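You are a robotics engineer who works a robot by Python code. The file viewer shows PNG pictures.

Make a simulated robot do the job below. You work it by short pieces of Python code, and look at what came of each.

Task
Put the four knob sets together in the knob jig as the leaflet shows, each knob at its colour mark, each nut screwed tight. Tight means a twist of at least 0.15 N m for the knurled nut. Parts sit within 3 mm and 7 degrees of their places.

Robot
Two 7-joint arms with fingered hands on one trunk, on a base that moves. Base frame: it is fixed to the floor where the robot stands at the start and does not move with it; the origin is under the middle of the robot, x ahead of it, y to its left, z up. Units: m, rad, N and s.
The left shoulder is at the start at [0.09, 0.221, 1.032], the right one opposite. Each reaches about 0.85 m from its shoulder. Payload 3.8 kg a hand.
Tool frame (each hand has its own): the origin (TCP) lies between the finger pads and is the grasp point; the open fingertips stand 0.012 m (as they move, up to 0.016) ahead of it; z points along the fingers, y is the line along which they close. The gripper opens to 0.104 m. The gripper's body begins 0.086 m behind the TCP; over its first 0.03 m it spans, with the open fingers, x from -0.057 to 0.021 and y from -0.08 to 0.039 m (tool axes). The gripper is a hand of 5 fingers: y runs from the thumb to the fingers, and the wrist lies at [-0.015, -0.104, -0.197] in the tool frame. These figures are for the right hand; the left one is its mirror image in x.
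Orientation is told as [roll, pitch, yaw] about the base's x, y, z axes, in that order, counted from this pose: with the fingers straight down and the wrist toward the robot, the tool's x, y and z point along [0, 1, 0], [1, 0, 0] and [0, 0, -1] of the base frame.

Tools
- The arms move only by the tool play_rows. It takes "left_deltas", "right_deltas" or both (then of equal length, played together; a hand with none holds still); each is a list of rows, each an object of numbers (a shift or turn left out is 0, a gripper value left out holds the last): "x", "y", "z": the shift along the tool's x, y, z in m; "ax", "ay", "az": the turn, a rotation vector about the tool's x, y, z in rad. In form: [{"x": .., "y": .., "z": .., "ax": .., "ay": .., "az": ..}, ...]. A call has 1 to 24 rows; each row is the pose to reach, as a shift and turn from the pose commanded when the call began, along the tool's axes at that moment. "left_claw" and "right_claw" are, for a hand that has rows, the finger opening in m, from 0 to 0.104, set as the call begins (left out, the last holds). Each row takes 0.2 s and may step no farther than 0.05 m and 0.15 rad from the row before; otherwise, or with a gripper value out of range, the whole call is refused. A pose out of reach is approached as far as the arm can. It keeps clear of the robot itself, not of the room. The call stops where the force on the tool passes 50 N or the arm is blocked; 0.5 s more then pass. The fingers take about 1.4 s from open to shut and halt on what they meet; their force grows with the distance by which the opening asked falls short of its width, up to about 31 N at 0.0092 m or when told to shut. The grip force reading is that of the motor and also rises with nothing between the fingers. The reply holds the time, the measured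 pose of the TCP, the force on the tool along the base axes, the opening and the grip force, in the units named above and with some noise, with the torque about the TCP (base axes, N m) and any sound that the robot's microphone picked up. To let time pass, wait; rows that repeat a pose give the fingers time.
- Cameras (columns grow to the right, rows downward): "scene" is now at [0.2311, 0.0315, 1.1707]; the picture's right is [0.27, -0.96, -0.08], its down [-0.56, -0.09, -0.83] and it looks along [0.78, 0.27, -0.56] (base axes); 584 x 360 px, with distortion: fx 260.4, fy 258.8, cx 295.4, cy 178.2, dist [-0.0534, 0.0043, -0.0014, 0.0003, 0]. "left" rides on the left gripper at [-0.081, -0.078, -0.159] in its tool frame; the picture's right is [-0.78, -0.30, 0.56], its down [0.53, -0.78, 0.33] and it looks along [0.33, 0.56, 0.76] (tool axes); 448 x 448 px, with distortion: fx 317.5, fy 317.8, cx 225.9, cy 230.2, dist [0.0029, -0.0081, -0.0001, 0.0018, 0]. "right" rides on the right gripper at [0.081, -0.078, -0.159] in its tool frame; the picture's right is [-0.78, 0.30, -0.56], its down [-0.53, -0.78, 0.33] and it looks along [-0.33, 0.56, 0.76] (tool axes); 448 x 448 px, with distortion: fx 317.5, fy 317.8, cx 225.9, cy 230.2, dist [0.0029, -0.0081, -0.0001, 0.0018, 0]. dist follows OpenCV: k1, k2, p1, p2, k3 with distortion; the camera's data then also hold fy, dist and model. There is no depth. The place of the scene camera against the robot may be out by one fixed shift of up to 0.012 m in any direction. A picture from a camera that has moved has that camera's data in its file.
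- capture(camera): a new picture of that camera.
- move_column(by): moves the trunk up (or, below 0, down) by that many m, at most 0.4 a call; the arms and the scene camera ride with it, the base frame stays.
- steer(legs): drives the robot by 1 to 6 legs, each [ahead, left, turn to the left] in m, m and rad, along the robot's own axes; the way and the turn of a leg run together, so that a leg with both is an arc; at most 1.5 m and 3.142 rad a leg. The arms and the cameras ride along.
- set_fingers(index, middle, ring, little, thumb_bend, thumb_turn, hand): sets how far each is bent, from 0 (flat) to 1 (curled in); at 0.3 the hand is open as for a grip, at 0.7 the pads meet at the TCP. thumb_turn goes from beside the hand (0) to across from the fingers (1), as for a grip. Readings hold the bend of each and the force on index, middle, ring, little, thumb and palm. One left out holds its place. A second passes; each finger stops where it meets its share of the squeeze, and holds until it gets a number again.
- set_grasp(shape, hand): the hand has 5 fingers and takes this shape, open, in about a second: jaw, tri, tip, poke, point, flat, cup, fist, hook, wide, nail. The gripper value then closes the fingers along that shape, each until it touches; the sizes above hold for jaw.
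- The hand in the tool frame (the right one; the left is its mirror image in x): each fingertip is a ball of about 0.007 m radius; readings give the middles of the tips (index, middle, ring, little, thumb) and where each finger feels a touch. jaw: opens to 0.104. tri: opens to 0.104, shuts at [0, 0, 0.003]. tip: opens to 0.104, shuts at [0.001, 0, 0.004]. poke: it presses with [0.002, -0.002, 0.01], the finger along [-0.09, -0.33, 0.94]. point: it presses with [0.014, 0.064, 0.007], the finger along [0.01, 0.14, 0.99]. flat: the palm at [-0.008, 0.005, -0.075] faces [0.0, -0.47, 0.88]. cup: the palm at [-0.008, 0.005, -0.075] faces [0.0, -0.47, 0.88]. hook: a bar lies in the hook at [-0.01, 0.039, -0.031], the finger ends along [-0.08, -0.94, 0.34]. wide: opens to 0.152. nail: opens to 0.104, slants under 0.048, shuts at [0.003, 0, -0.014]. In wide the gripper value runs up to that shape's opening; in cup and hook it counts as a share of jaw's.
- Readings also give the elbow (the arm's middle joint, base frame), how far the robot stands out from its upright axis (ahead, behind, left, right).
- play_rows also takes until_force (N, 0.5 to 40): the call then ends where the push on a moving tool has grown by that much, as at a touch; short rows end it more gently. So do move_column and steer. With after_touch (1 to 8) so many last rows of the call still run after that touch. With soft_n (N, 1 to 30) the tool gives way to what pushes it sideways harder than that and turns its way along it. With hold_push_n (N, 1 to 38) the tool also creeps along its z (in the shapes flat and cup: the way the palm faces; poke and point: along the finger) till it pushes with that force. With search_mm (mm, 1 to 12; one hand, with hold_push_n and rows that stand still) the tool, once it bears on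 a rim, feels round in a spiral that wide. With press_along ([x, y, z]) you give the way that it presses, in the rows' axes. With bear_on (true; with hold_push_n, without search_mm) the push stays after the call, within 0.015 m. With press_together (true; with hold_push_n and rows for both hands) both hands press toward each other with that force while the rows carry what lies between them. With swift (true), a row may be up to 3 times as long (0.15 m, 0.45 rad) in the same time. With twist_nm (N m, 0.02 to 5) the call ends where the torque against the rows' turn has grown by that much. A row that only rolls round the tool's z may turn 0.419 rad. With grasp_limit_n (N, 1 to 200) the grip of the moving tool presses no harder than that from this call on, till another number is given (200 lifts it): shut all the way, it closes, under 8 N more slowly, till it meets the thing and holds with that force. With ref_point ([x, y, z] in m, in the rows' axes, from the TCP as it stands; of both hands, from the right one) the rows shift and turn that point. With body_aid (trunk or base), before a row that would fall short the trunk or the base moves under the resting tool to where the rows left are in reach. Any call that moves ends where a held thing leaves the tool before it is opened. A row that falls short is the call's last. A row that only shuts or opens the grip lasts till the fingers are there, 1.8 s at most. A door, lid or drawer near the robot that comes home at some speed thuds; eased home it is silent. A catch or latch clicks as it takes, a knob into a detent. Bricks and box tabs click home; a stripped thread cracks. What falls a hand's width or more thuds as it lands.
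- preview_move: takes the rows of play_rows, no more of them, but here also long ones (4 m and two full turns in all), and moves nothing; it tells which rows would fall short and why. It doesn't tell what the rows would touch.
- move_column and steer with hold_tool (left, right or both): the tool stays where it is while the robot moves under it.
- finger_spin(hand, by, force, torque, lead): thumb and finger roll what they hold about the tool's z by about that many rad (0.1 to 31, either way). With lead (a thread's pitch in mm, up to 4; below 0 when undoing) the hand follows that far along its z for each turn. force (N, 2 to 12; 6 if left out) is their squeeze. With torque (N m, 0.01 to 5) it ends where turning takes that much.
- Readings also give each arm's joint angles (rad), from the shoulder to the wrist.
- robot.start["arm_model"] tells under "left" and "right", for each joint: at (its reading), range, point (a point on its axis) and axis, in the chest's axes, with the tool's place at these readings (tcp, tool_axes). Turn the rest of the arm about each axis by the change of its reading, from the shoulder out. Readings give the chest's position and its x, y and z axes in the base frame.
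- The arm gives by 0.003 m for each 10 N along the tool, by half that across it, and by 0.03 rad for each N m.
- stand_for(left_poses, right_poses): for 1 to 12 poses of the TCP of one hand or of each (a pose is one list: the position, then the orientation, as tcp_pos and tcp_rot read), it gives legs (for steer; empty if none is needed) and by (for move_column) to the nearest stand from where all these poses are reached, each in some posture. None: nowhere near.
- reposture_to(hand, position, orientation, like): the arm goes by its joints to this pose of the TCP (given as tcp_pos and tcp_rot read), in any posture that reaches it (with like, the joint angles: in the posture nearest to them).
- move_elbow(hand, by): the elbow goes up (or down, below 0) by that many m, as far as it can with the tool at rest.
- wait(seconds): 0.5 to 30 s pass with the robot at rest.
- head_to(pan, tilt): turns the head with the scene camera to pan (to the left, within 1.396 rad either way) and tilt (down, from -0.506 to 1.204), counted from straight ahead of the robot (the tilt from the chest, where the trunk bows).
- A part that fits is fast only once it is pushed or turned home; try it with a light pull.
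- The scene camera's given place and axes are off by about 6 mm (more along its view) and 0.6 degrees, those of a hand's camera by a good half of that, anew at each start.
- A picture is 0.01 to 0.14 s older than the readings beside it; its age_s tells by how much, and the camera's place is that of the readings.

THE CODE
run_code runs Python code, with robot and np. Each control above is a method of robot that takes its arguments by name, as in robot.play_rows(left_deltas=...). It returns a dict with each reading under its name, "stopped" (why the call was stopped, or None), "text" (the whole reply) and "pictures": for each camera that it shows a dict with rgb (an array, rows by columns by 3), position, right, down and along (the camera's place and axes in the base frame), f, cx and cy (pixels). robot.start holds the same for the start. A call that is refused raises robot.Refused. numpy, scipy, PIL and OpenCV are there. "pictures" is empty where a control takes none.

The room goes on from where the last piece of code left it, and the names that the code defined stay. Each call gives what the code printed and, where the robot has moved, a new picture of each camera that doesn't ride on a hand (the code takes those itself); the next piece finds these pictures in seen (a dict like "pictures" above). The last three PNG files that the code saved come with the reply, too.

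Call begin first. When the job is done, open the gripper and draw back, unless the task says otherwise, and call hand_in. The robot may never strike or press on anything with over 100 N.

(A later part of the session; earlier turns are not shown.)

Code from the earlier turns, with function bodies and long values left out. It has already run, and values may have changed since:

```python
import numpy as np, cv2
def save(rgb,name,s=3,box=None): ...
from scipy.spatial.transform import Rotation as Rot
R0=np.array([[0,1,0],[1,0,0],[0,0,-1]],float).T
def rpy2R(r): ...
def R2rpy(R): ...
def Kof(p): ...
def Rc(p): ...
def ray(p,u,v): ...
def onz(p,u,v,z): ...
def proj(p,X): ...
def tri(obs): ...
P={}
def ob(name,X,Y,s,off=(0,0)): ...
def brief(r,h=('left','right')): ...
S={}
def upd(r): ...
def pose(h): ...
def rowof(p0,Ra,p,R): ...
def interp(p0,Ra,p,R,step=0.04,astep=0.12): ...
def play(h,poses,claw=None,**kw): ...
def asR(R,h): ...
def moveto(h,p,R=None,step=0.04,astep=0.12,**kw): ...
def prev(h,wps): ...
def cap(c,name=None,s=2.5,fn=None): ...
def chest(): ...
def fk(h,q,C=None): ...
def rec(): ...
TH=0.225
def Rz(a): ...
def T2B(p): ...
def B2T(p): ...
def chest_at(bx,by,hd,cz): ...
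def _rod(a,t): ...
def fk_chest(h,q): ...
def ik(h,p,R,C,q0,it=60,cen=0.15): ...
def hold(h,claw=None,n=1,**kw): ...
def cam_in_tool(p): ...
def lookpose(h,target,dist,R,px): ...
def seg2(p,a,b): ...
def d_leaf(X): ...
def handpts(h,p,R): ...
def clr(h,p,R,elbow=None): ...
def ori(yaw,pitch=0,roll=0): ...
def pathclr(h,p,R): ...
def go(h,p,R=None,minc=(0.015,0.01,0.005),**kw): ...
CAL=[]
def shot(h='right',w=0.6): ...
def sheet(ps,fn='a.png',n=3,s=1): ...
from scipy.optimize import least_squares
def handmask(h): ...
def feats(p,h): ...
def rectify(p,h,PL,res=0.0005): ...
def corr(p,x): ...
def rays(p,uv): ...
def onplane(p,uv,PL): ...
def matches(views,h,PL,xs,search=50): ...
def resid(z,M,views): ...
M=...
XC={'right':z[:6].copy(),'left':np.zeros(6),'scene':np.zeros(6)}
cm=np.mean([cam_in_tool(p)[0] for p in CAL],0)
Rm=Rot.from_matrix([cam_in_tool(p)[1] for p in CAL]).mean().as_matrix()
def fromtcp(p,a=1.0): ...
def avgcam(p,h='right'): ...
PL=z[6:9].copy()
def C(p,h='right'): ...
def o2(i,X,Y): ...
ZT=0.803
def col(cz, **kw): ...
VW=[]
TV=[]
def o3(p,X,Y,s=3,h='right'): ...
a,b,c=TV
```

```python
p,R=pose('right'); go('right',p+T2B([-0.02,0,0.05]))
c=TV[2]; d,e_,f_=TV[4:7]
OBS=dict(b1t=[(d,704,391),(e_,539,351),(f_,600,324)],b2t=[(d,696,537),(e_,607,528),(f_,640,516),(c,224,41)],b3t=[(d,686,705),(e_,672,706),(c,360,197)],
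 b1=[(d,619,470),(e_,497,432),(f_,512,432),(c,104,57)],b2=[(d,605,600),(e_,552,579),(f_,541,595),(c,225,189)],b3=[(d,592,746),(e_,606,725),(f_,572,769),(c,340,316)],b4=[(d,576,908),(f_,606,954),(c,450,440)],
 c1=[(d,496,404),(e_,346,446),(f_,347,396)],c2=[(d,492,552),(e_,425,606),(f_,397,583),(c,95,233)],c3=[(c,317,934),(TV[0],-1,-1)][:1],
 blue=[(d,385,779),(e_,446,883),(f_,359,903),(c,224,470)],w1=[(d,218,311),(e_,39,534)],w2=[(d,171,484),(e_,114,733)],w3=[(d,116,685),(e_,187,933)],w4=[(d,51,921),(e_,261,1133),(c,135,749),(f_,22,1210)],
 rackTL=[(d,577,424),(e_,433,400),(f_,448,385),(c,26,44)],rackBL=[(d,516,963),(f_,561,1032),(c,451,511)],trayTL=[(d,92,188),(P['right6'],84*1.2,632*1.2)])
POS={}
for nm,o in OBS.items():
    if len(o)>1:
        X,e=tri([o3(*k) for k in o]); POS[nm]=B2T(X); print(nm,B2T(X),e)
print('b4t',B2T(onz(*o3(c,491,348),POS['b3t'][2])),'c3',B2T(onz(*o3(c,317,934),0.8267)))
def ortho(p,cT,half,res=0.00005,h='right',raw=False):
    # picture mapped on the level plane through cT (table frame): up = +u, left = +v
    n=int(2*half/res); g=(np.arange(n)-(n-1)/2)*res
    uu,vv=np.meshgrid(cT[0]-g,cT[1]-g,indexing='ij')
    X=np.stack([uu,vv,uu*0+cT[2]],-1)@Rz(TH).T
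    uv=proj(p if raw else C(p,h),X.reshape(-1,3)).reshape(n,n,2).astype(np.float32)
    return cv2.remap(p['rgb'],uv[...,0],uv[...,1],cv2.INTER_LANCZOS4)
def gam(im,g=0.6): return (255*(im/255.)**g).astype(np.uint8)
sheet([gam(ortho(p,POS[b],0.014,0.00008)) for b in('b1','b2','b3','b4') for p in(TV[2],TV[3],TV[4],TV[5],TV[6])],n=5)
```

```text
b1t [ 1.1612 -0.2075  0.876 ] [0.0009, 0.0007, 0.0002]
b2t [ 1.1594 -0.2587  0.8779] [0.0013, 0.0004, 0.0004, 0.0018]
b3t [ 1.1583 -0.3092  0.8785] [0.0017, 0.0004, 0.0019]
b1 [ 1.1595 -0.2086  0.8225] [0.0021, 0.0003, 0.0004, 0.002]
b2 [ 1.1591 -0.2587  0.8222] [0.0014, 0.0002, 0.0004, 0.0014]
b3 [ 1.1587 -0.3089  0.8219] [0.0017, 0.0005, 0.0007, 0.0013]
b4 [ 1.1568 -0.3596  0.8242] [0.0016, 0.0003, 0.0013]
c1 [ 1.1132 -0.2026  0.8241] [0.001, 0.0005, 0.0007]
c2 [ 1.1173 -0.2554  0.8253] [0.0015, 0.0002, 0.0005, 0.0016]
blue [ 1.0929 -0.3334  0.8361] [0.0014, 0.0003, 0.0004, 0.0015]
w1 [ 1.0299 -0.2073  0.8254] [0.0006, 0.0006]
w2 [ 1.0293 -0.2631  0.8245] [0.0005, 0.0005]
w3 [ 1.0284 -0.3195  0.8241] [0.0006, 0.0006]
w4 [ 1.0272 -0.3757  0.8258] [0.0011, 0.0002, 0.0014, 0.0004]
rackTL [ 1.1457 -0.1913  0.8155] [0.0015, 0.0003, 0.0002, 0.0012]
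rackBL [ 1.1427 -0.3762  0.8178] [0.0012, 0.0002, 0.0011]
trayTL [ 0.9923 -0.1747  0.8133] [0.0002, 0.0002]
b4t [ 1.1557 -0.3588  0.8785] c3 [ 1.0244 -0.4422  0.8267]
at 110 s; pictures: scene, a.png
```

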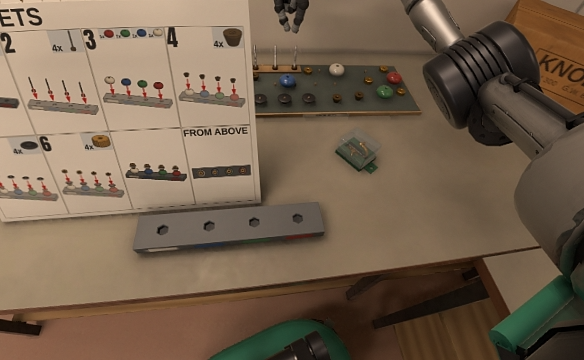

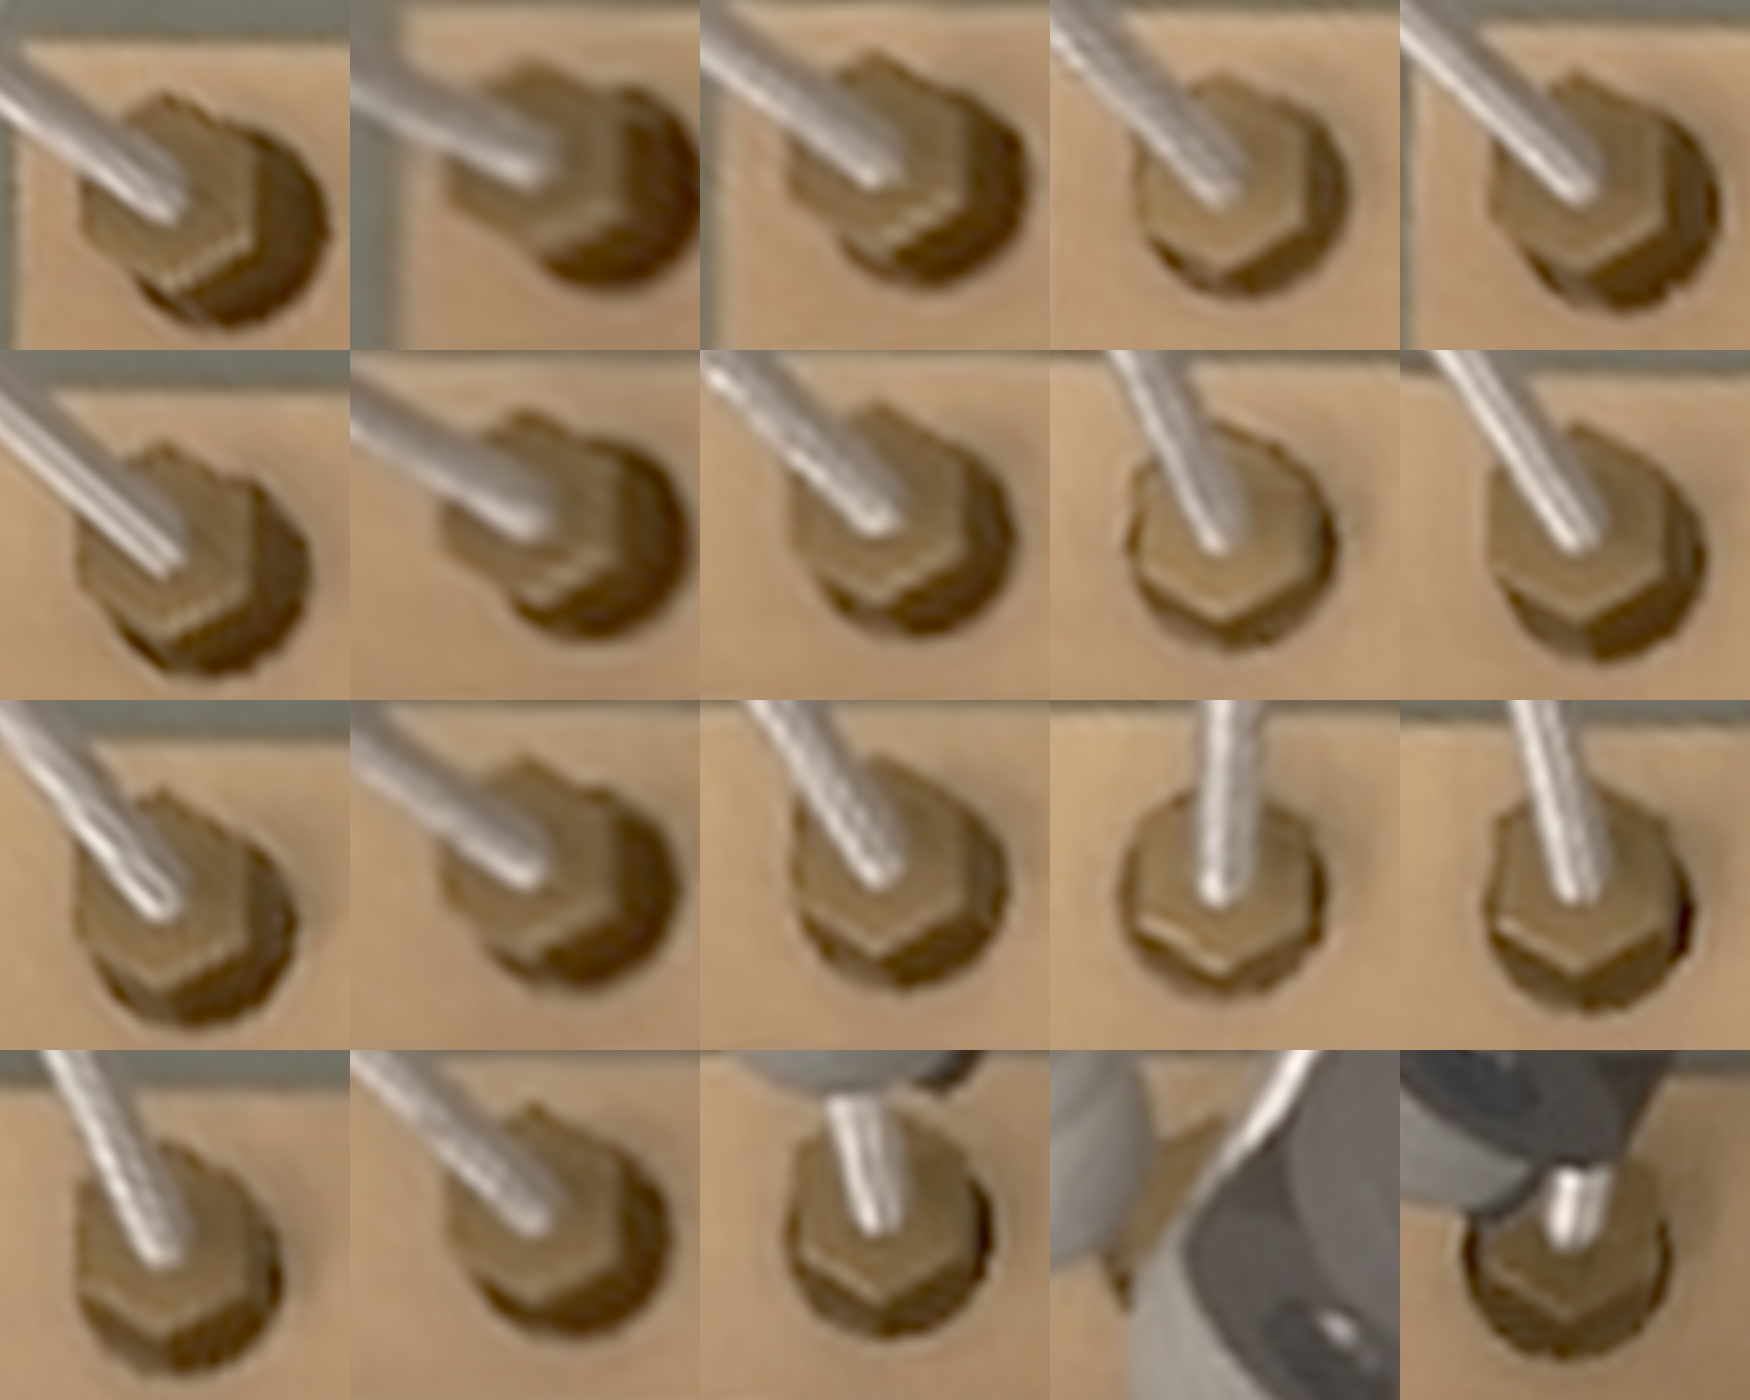

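```python
a,b,c=TV[:3]
OBS.update(white=[(a,421,357),(b,191,401),(c,659,715),(e_,756,1240)],green=[(a,260,787),(b,352,919),(c,689,1193)],red=[(a,529,848),(b,614,803),(c,902,1129)],
  nutA=[(a,323,161),(c,495,541),(d,525,1025),(e_,664,989),(f_,592,1100)],nutB=[(a,406,642),(b,382,691)],nutC=[(a,630,753),(b,647,645)],nutD=[(a,367,940),(b,530,965),(c,798,1259)],
  c4=[(a,97,566),(b,62,829),(c,486,1053)],pin=[(a,367,257),(b,53,313),(c,562,613),(d,514,1147),(e_,701,1077),(f_,615,1225)],pin2=[(a,227,374),(b,20,550),(c,499,801),(d,268,1289),(e_,569,1267)],corner=[(a,161,1197),(b,505,1247)],
  pin3=[(a,153,215),(c,384,681),(d,309,1060),(e_,510,1107),(f_,370,1230)],pin4=[(c,139,422),(d,375,684),(e_,392,788),(f_,309,783)])
views=CAL+TV+[P['right6']]; vid={id(p):i for i,p in enumerate(views)}; AV=[avgcam(p) for p in views]
names=[n for n in OBS if len(OBS[n])>1]
X0=np.array([tri([o3(*k) for k in OBS[n]])[0] for n in names])
def pert(p,w):
    q=dict(p); t=p['tcp'][0]; R=Rot.from_rotvec(w[3:]).as_matrix()
    q['position']=t+w[:3]+R@(p['position']-t); q['right'],q['down'],q['along']=(R@Rc(p)).T; return q
nv=len(views)
def res2(z):
    W=z[9:9+6*nv].reshape(-1,6); X=z[9+6*nv:].reshape(-1,3)
    V=[corr(pert(p,w),z[:6]) for p,w in zip(AV,W)]
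    r=[(proj(V[j],onplane(V[i],a[::4],z[6:9]))-b[::4]).ravel()/0.35 for i,j,a,b in M]
    for n,x in zip(names,X):
        for p,U,Vv in OBS[n]: r.append((proj(V[vid[id(p)]],x)[0]-((np.array([U,Vv])+.5)/3-.5))/0.45)
    r.append((W/np.array([.0006]*3+[.0012]*3)).ravel()); return np.concatenate(r)
f=least_squares(res2,np.r_[XC['right'],PL,np.zeros(6*nv),X0.ravel()],loss='soft_l1',f_scale=2,x_scale=0.001,max_nfev=15)
print(XC['right']);print(f.x[:9]); print(np.sqrt(np.diag(np.linalg.inv(f.jac.T@f.jac)))[:9], np.sqrt(np.mean(f.fun**2)))
W=f.x[9:9+6*nv].reshape(-1,6)
for p,w in zip(views,W):
    t,R=p['tcp']; Rp=Rc(p)@Rm.T; tp=p['position']-Rp@cm
    print(np.round(w*1000,1),'tcp-cam',np.round((t-tp)*1000,1),np.round(Rot.from_matrix(R@Rp.T).as_rotvec()*1000,1))
for n,x in zip(names,f.x[9+6*nv:].reshape(-1,3)): print(n,B2T(x))
```

```text
[-0.0001  0.0041  0.0024 -0.0021  0.0076 -0.0045]
[ 0.0006  0.0028  0.004  -0.0057  0.0049  0.0019  0.8236 -0.0013  0.579 ]
[0.0009 0.0006 0.0015 0.0014 0.0015 0.0017 0.0012 0.0024 0.0026] 0.2785577822992824
[ 0.   0.3 -0.4 -0.5 -1.1  0.2] tcp-cam [ 0.4 -0.6 -0.6] [-1.1 -0.6 -0.9]
[-0.3  0.4  0.1  0.7  0.4  0.1] tcp-cam [ 0.5 -0.8  0.7] [ 1.1 -0.3  1.1]
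[ 0.6 -0.4  0.2  0.2 -0.5 -0.3] tcp-cam [-0.   0.   1.4] [-0.3  0.3 -2.1]
[-0.1 -0.2  0.3 -0.4  0.4 -0.4] tcp-cam [-1.2  1.  -1.1] [ 0.1 -0.1  1.1]
[-0.2  0.  -0.3  0.   0.6  0.4] tcp-cam [ 0.   0.5 -0.4] [0.2 0.6 1.1]
[-0.  -0.2  0.  -0.1 -0.1  0.1] tcp-cam [-0.5 -1.4  0.2] [-2.3 -1.6 -2. ]
[-0.2  0.1  0.2  0.1  0.1  0. ] tcp-cam [0.7 0.6 1.5] [-1.3 -1.4  0.6]
[ 0.5 -0.1  0.2  0.5  0.2  0.1] tcp-cam [-0.2 -0.3  0.8] [-1.3 -0.6 -1.3]
[-0. -0. -0.  0.  0. -0.] tcp-cam [1.  0.  1.8] [-2.1  0.8 -1.5]
[-0.6  0.4 -0.6 -0.2  0.1  0.6] tcp-cam [ 0.2 -0.2  1. ] [-2.5 -1.6  0.1]
[ 0.3 -0.2 -0.1  0.1 -0.3 -0.2] tcp-cam [-0.4 -0.9 -1.3] [-2.5  0.6 -1.8]
[ 0.1  0.   0.2 -0.1 -0.1 -0.5] tcp-cam [-0.   1.6 -0.6] [ 3.7 -0.   0.2]
[-0. -0. -0. -0.  0.  0.] tcp-cam [-0.5 -0.5 -0.2] [-0.9  2.  -1.3]
b1t [ 1.1613 -0.2081  0.8769]
b2t [ 1.1605 -0.2585  0.8774]
b3t [ 1.1592 -0.3089  0.8778]
b1 [ 1.1606 -0.2087  0.8224]
b2 [ 1.16   -0.2584  0.8217]
b3 [ 1.1594 -0.3084  0.8212]
b4 [ 1.1582 -0.3588  0.8213]
c1 [ 1.1139 -0.2026  0.8247]
c2 [ 1.1183 -0.255   0.8253]
blue [ 1.0936 -0.3325  0.8356]
w1 [ 1.031  -0.2064  0.8256]
w2 [ 1.0301 -0.2621  0.8252]
w3 [ 1.0289 -0.3181  0.8252]
w4 [ 1.0278 -0.3742  0.8253]
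rackTL [ 1.1468 -0.1915  0.8158]
rackBL [ 1.1439 -0.3754  0.8151]
trayTL [ 0.9929 -0.1726  0.8124]
white [ 1.1388 -0.4673  0.8366]
green [ 1.0433 -0.567   0.8366]
red [ 1.101  -0.6148  0.837 ]
nutA [ 1.1453 -0.3922  0.822 ]
nutB [ 1.0997 -0.5448  0.8241]
nutC [ 1.1526 -0.6059  0.8232]
nutD [ 1.0527 -0.6168  0.8229]
c4 [ 1.0336 -0.4982  0.8262]
pin [ 1.1466 -0.4234  0.8187]
pin2 [ 1.0879 -0.4523  0.8192]
corner [ 0.9845 -0.6483  0.8119]
pin3 [ 1.089  -0.4023  0.8189]
pin4 [ 1.0912 -0.302   0.8175]
at 110 s; pictures: none, as the robot has not moved
```

```python
XC['right']=f.x[:6].copy(); PL=f.x[6:9].copy()
for n,x in zip(names,f.x[9+6*nv:].reshape(-1,3)): POS[n]=B2T(x)
POS['c3']=B2T(onz(*o3(TV[2],317,934),0.826))
HOLE={'white':np.array([0.7275,-0.097,0.820]),'blue':np.array([0.728,-0.167,0.820]),'green':np.array([0.7285,-0.237,0.820]),'red':np.array([0.729,-0.307,0.820])}
bx,by,hd=S['robot x, y, heading']
for hn in('white','red'):
  for yw in(0.5,0.9,1.25,1.57):
    out=[]
    for cz in(1.13,1.2,1.27,1.35):
        o=[]
        for zz in(0.835,0.96):
            q,e,mg,pts=ik('right',T2B([*HOLE[hn][:2],zz]),ori(yw),chest_at(bx,by,hd,cz),[-0.3,0.95,0.6,2.19,1.2,-1.43,-0.05])
            o.append('%.2f'%mg if e<0.002 else 'x%d'%(e*1000))
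        out.append(o)
    print(hn,yw,out,q)
sheet([gam(ortho(p,HOLE[b],0.014,0.00008)) for p in(CAL[0],CAL[1],CAL[4]) for b in HOLE],n=4)
```

```text
white 0.5 [['0.22', '0.24'], ['0.44', '0.30'], ['0.64', '0.34'], ['0.60', '0.55']] [ 0.3513  0.28   -1.0006  1.9466 -0.0393 -1.4584  0.8661]
white 0.9 [['0.26', '0.21'], ['0.42', '0.28'], ['0.62', '0.39'], ['0.69', '0.55']] [ 0.4147  0.4034 -0.9907  1.9624  0.2685 -1.2487  0.513 ]
white 1.25 [['0.30', '0.26'], ['0.47', '0.33'], ['0.67', '0.44'], ['0.73', '0.60']] [ 0.4762  0.4568 -0.9731  1.9119  0.586  -1.131   0.1105]
white 1.57 [['0.38', '0.34'], ['0.55', '0.42'], ['0.76', '0.53'], ['0.74', '0.69']] [ 0.5574  0.4676 -0.9819  1.8192  0.8927 -1.1078 -0.2906]
red 0.5 [['x135', 'x158'], ['x8', 'x123'], ['0.21', 'x42'], ['0.48', '0.12']] [-0.2974  0.7747 -0.3853  2.3974  0.1672 -1.1805  0.6365]
red 0.9 [['x91', 'x113'], ['0.04', 'x80'], ['0.26', 'x9'], ['0.53', '0.17']] [-0.3055  0.8446 -0.2735  2.3419  0.5659 -1.0207  0.1389]
red 1.25 [['x33', 'x57'], ['0.13', 'x22'], ['0.34', '0.08'], ['0.61', '0.26']] [-0.2161  0.9035 -0.2734  2.2514  0.9357 -1.0042 -0.3172]
red 1.57 [['0.04', 'x3'], ['0.23', '0.07'], ['0.44', '0.19'], ['0.71', '0.37']] [-0.0467  0.9672 -0.3838  2.1476  1.2286 -1.0538 -0.687 ]
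at 110 s; pictures: a.png
```

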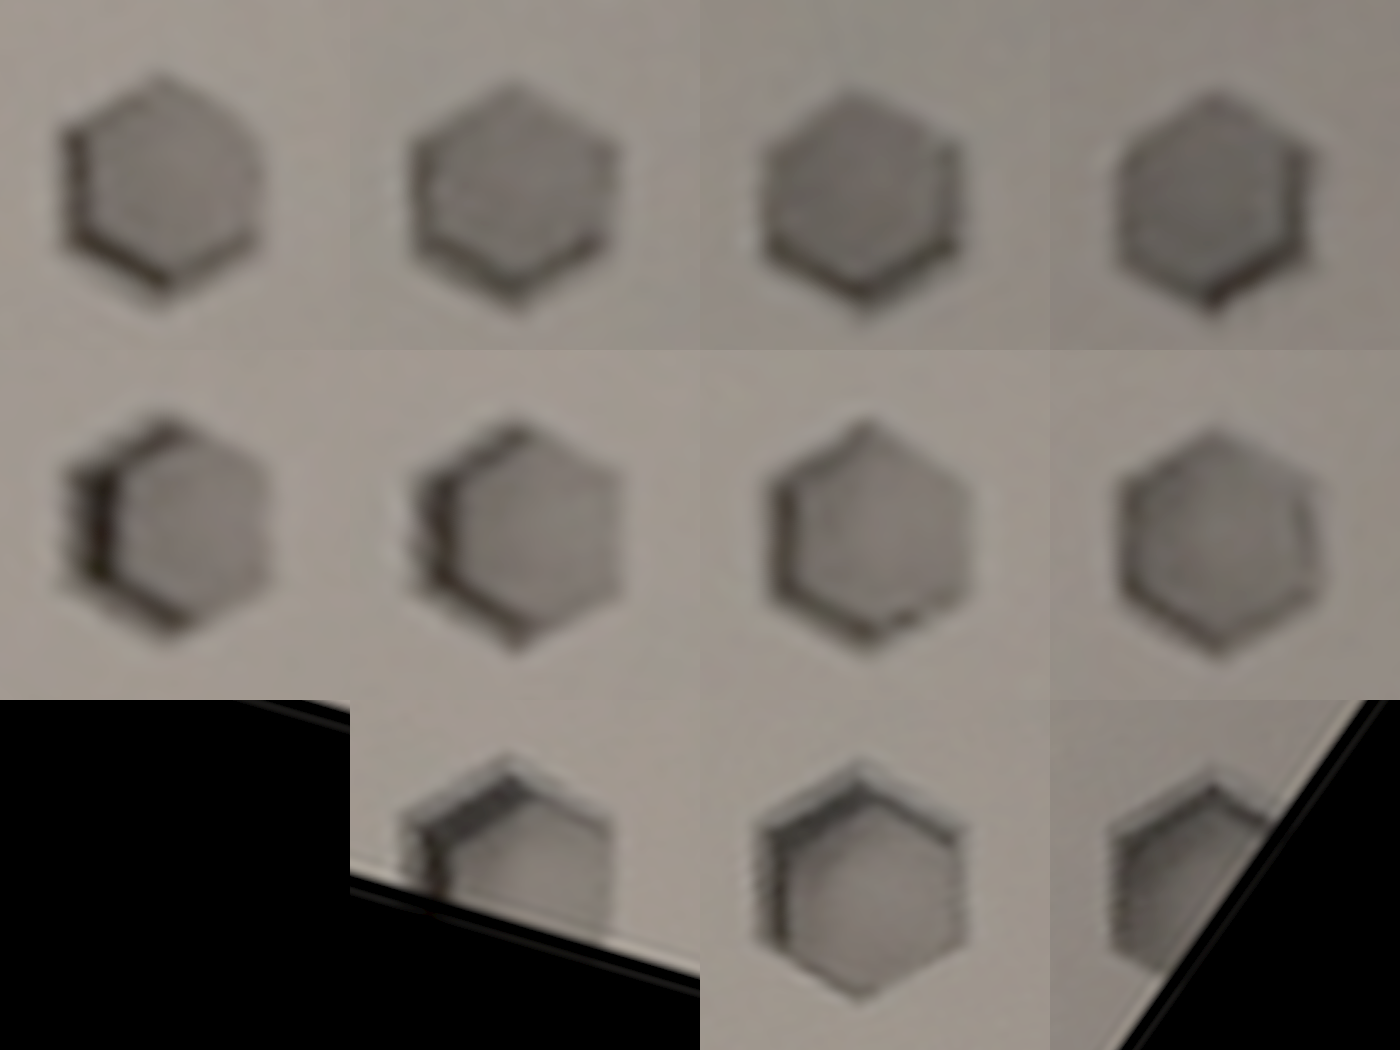

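```python
def tgo(pT,R=None,h='right',**kw): return go(h,T2B(pT),R,**kw)
def tpos(h='right'): return B2T(pose(h)[0])
def st(h='right'):
    p,R=pose(h); e=Rot.from_matrix(Rz(-TH)@R@R0.T).as_euler('xyz')
    print(h,'T',B2T(p),'rpy',np.round(e,3),'F',S[h+'_force'],'M',S[h+'_moment'],'w',S[h+'_width'],'ff',S[h+'_finger forces'],'stop',S['stopped'])
WP=[0.90,-0.44,0.95]
tgo([1.05,-0.42,0.95],ori(0.9)); tgo(WP,ori(0.9)); st(); print(S['right_joint angles'])
col(0.42,hold_tool='right'); st(); print(S['right_joint angles'],B2T(S['right_elbow']))
JV=[]
tgo([0.75,-0.38,0.93],ori(0.9))
for pT,yw in(([0.73,-0.31,0.87],0.9),([0.73,-0.31,0.87],1.7),([0.73,-0.24,0.87],1.5),([0.735,-0.2,0.88],0.3),([0.73,-0.15,0.87],0.9),([0.73,-0.13,0.87],1.7)):
    tgo(pT,ori(yw)); JV.append(shot()); st(); print(S['right_joint angles'],clr('right',*pose('right'),S['right_elbow']))
sheet(JV,s=1.3)
```

```text
right T [ 0.9026 -0.4404  0.9516] rpy [ 0.001 -0.004  0.899] F [-0.2, 0.1, -0.6] M [0.01, -0.01, 0.02] w 0.0033 ff [0.1, 0.0, 0.0, 0.1, 0.1, 0.0] stop None
[0.105, 1.11, 0.401, 2.108, 1.447, -1.429, -0.209]
right T [ 0.9008 -0.4417  0.949 ] rpy [0.005 0.001 0.899] F [0.6, 1.0, -0.2] M [-0.02, -0.01, 0.0] w 0.0033 ff [0.0, 0.0, 0.0, 0.1, 0.0, 0.0] stop None
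[-0.026, 0.853, -0.056, 1.726, 1.161, -1.026, -0.524] [ 0.5446 -0.6564  1.156 ]
right T [ 0.7291 -0.3101  0.8704] rpy [ 0.002 -0.001  0.906] F [0.2, 0.0, -1.2] M [-0.01, 0.01, -0.01] w 0.0033 ff [0.0, 0.0, 0.1, 0.1, 0.0, 0.0] stop None
[-0.391, 0.579, -0.255, 2.093, 0.506, -0.881, -0.169] (0.064, np.float64(0.463), np.float64(0.055))
right T [ 0.7306 -0.3117  0.8701] rpy [-0.008 -0.001  1.697] F [0.7, 0.0, 0.6] M [0.0, -0.02, 0.01] w 0.0033 ff [0.0, 0.0, 0.1, 0.0, 0.1, 0.0] stop None
[-0.031, 0.822, -0.494, 1.874, 1.237, -1.011, -1.033] (0.055, np.float64(0.44), np.float64(0.055))
right T [ 0.728  -0.2392  0.8709] rpy [0.008 0.004 1.499] F [-0.8, -0.7, 0.3] M [-0.01, 0.03, 0.03] w 0.0033 ff [0.0, 0.1, 0.0, 0.0, 0.1, 0.0] stop None
[0.024, 0.628, -0.565, 1.876, 0.929, -1.004, -0.686] (0.045, np.float64(0.46), np.float64(0.056))
right T [ 0.7361 -0.1993  0.8793] rpy [-0.003 -0.004  0.302] F [0.5, 0.1, 0.8] M [-0.01, -0.01, 0.02] w 0.0033 ff [0.0, 0.0, 0.0, 0.0, 0.1, 0.0] stop None
[-0.22, 0.15, -0.541, 1.977, -0.351, -1.164, 0.613] (0.045, np.float64(0.467), np.float64(0.064))
right T [ 0.729  -0.1493  0.8698] rpy [ 0.004 -0.005  0.902] F [0.3, 1.0, -0.1] M [0.02, 0.02, 0.03] w 0.0033 ff [0.1, 0.1, 0.0, 0.1, 0.0, 0.0] stop None
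[0.014, 0.339, -0.691, 1.864, 0.171, -1.004, 0.166] (0.04, np.float64(0.463), np.float64(0.055))
right T [ 0.7313 -0.1305  0.8702] rpy [0.    0.001 1.7  ] F [0.1, -1.1, 0.3] M [0.02, 0.01, 0.01] w 0.0033 ff [0.1, 0.1, 0.0, 0.0, 0.0, 0.0] stop None
[0.382, 0.436, -0.887, 1.618, 0.969, -1.021, -0.712] (0.047, np.float64(0.437), np.float64(0.055))
at 131 s; pictures: scene, a.png
```

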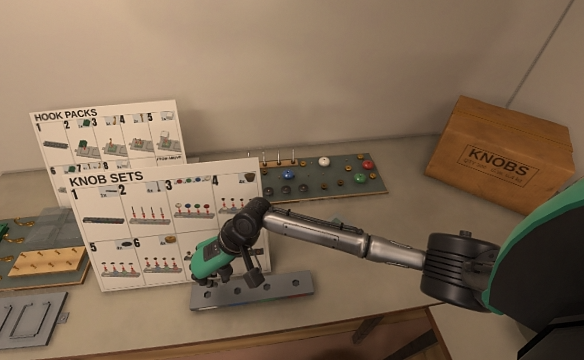

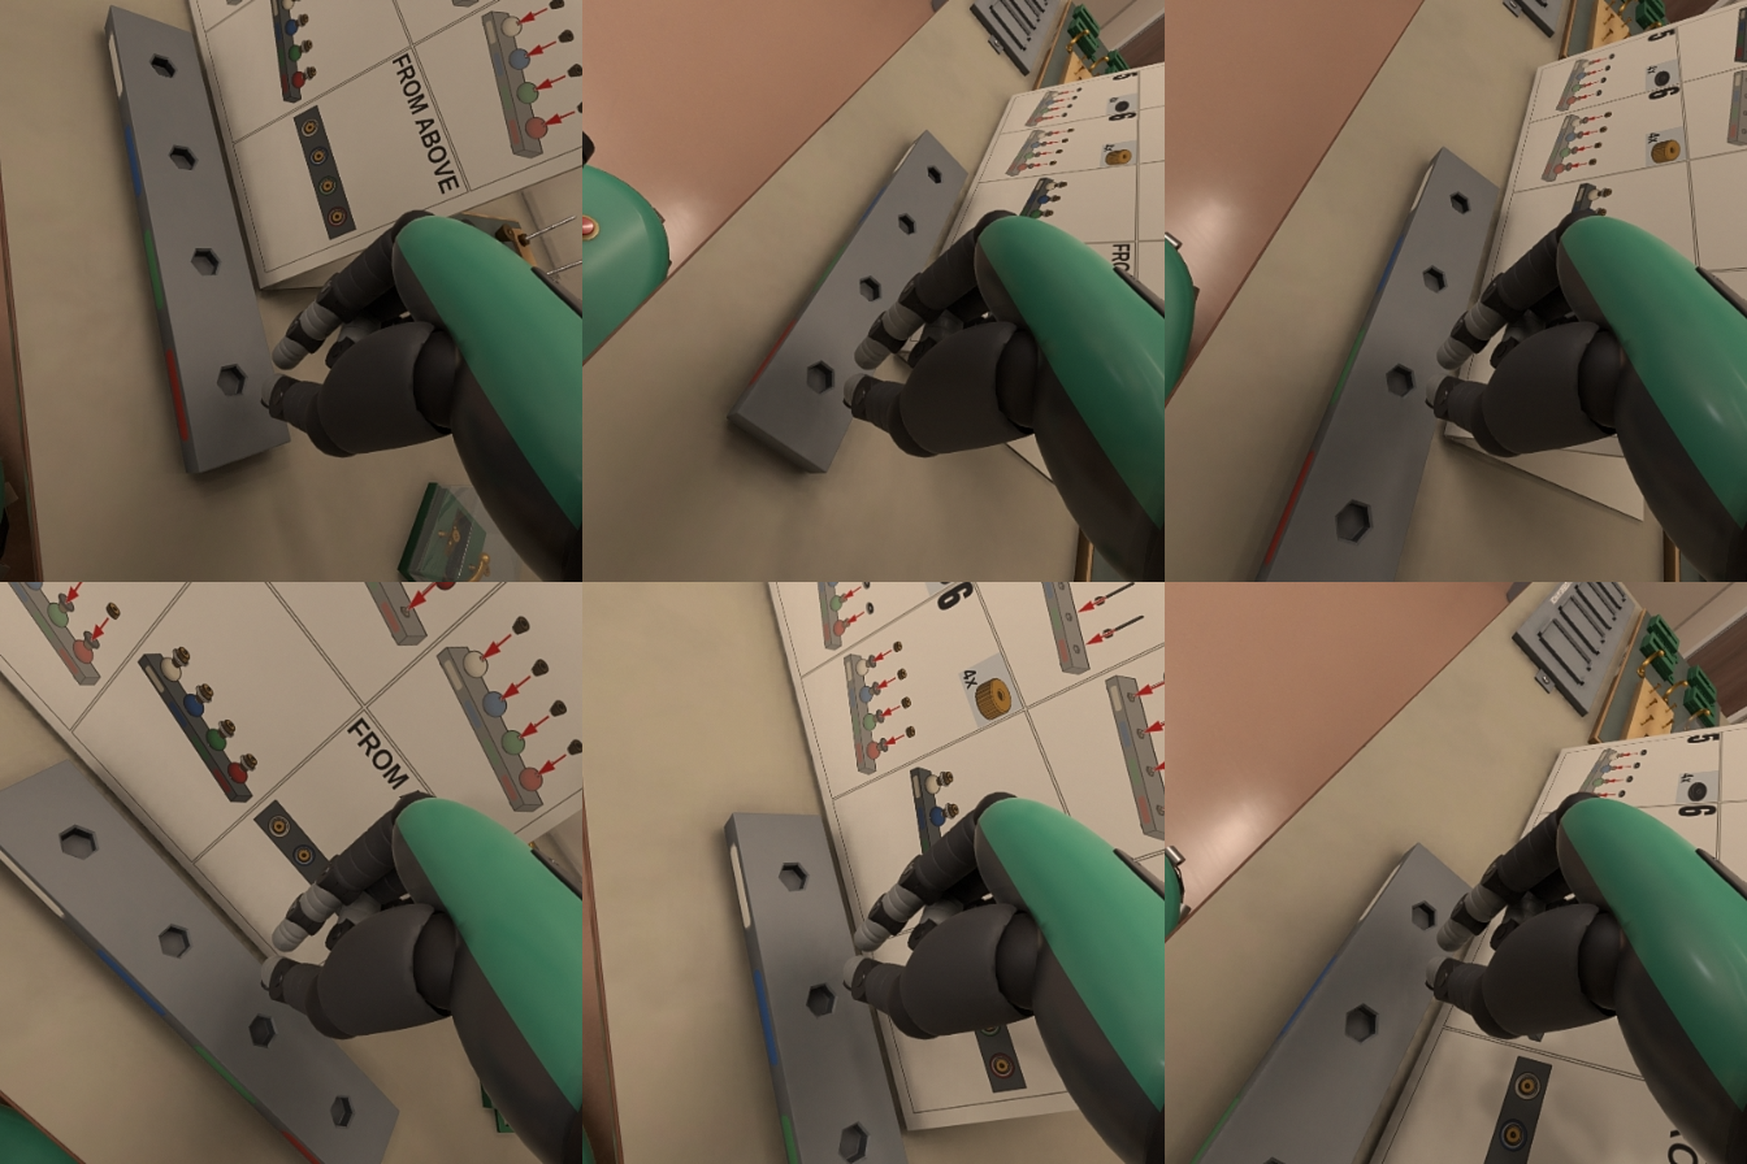

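```python
tgo([0.73,-0.10,0.89],ori(0.9))
tgo([0.765,-0.03,0.895],ori(0.5,0.0,0.0)); JV.append(shot()); st()
p=JV[-1]
im,m,uv,X=rectify(C(p),'right',PL,res=0.0002)
save(p['rgb'],'a.png',3); save(gam(im[600:1650,150:1400],0.8),'b.png',1.2)
im,m,uv,X=rectify(C(JV[3]),'right',PL,res=0.0002)
save(gam(im[300:1650,1000:2200],0.8),'c.png',1.2)
```

```text
right T [ 0.7634 -0.0312  0.8949] rpy [-0.004  0.004  0.503] F [-0.2, 0.9, 0.2] M [0.02, -0.01, 0.02] w 0.0033 ff [0.0, 0.0, 0.0, 0.0, 0.1, 0.0] stop None
at 135 s; pictures: scene, a.png, b.png, c.png
```

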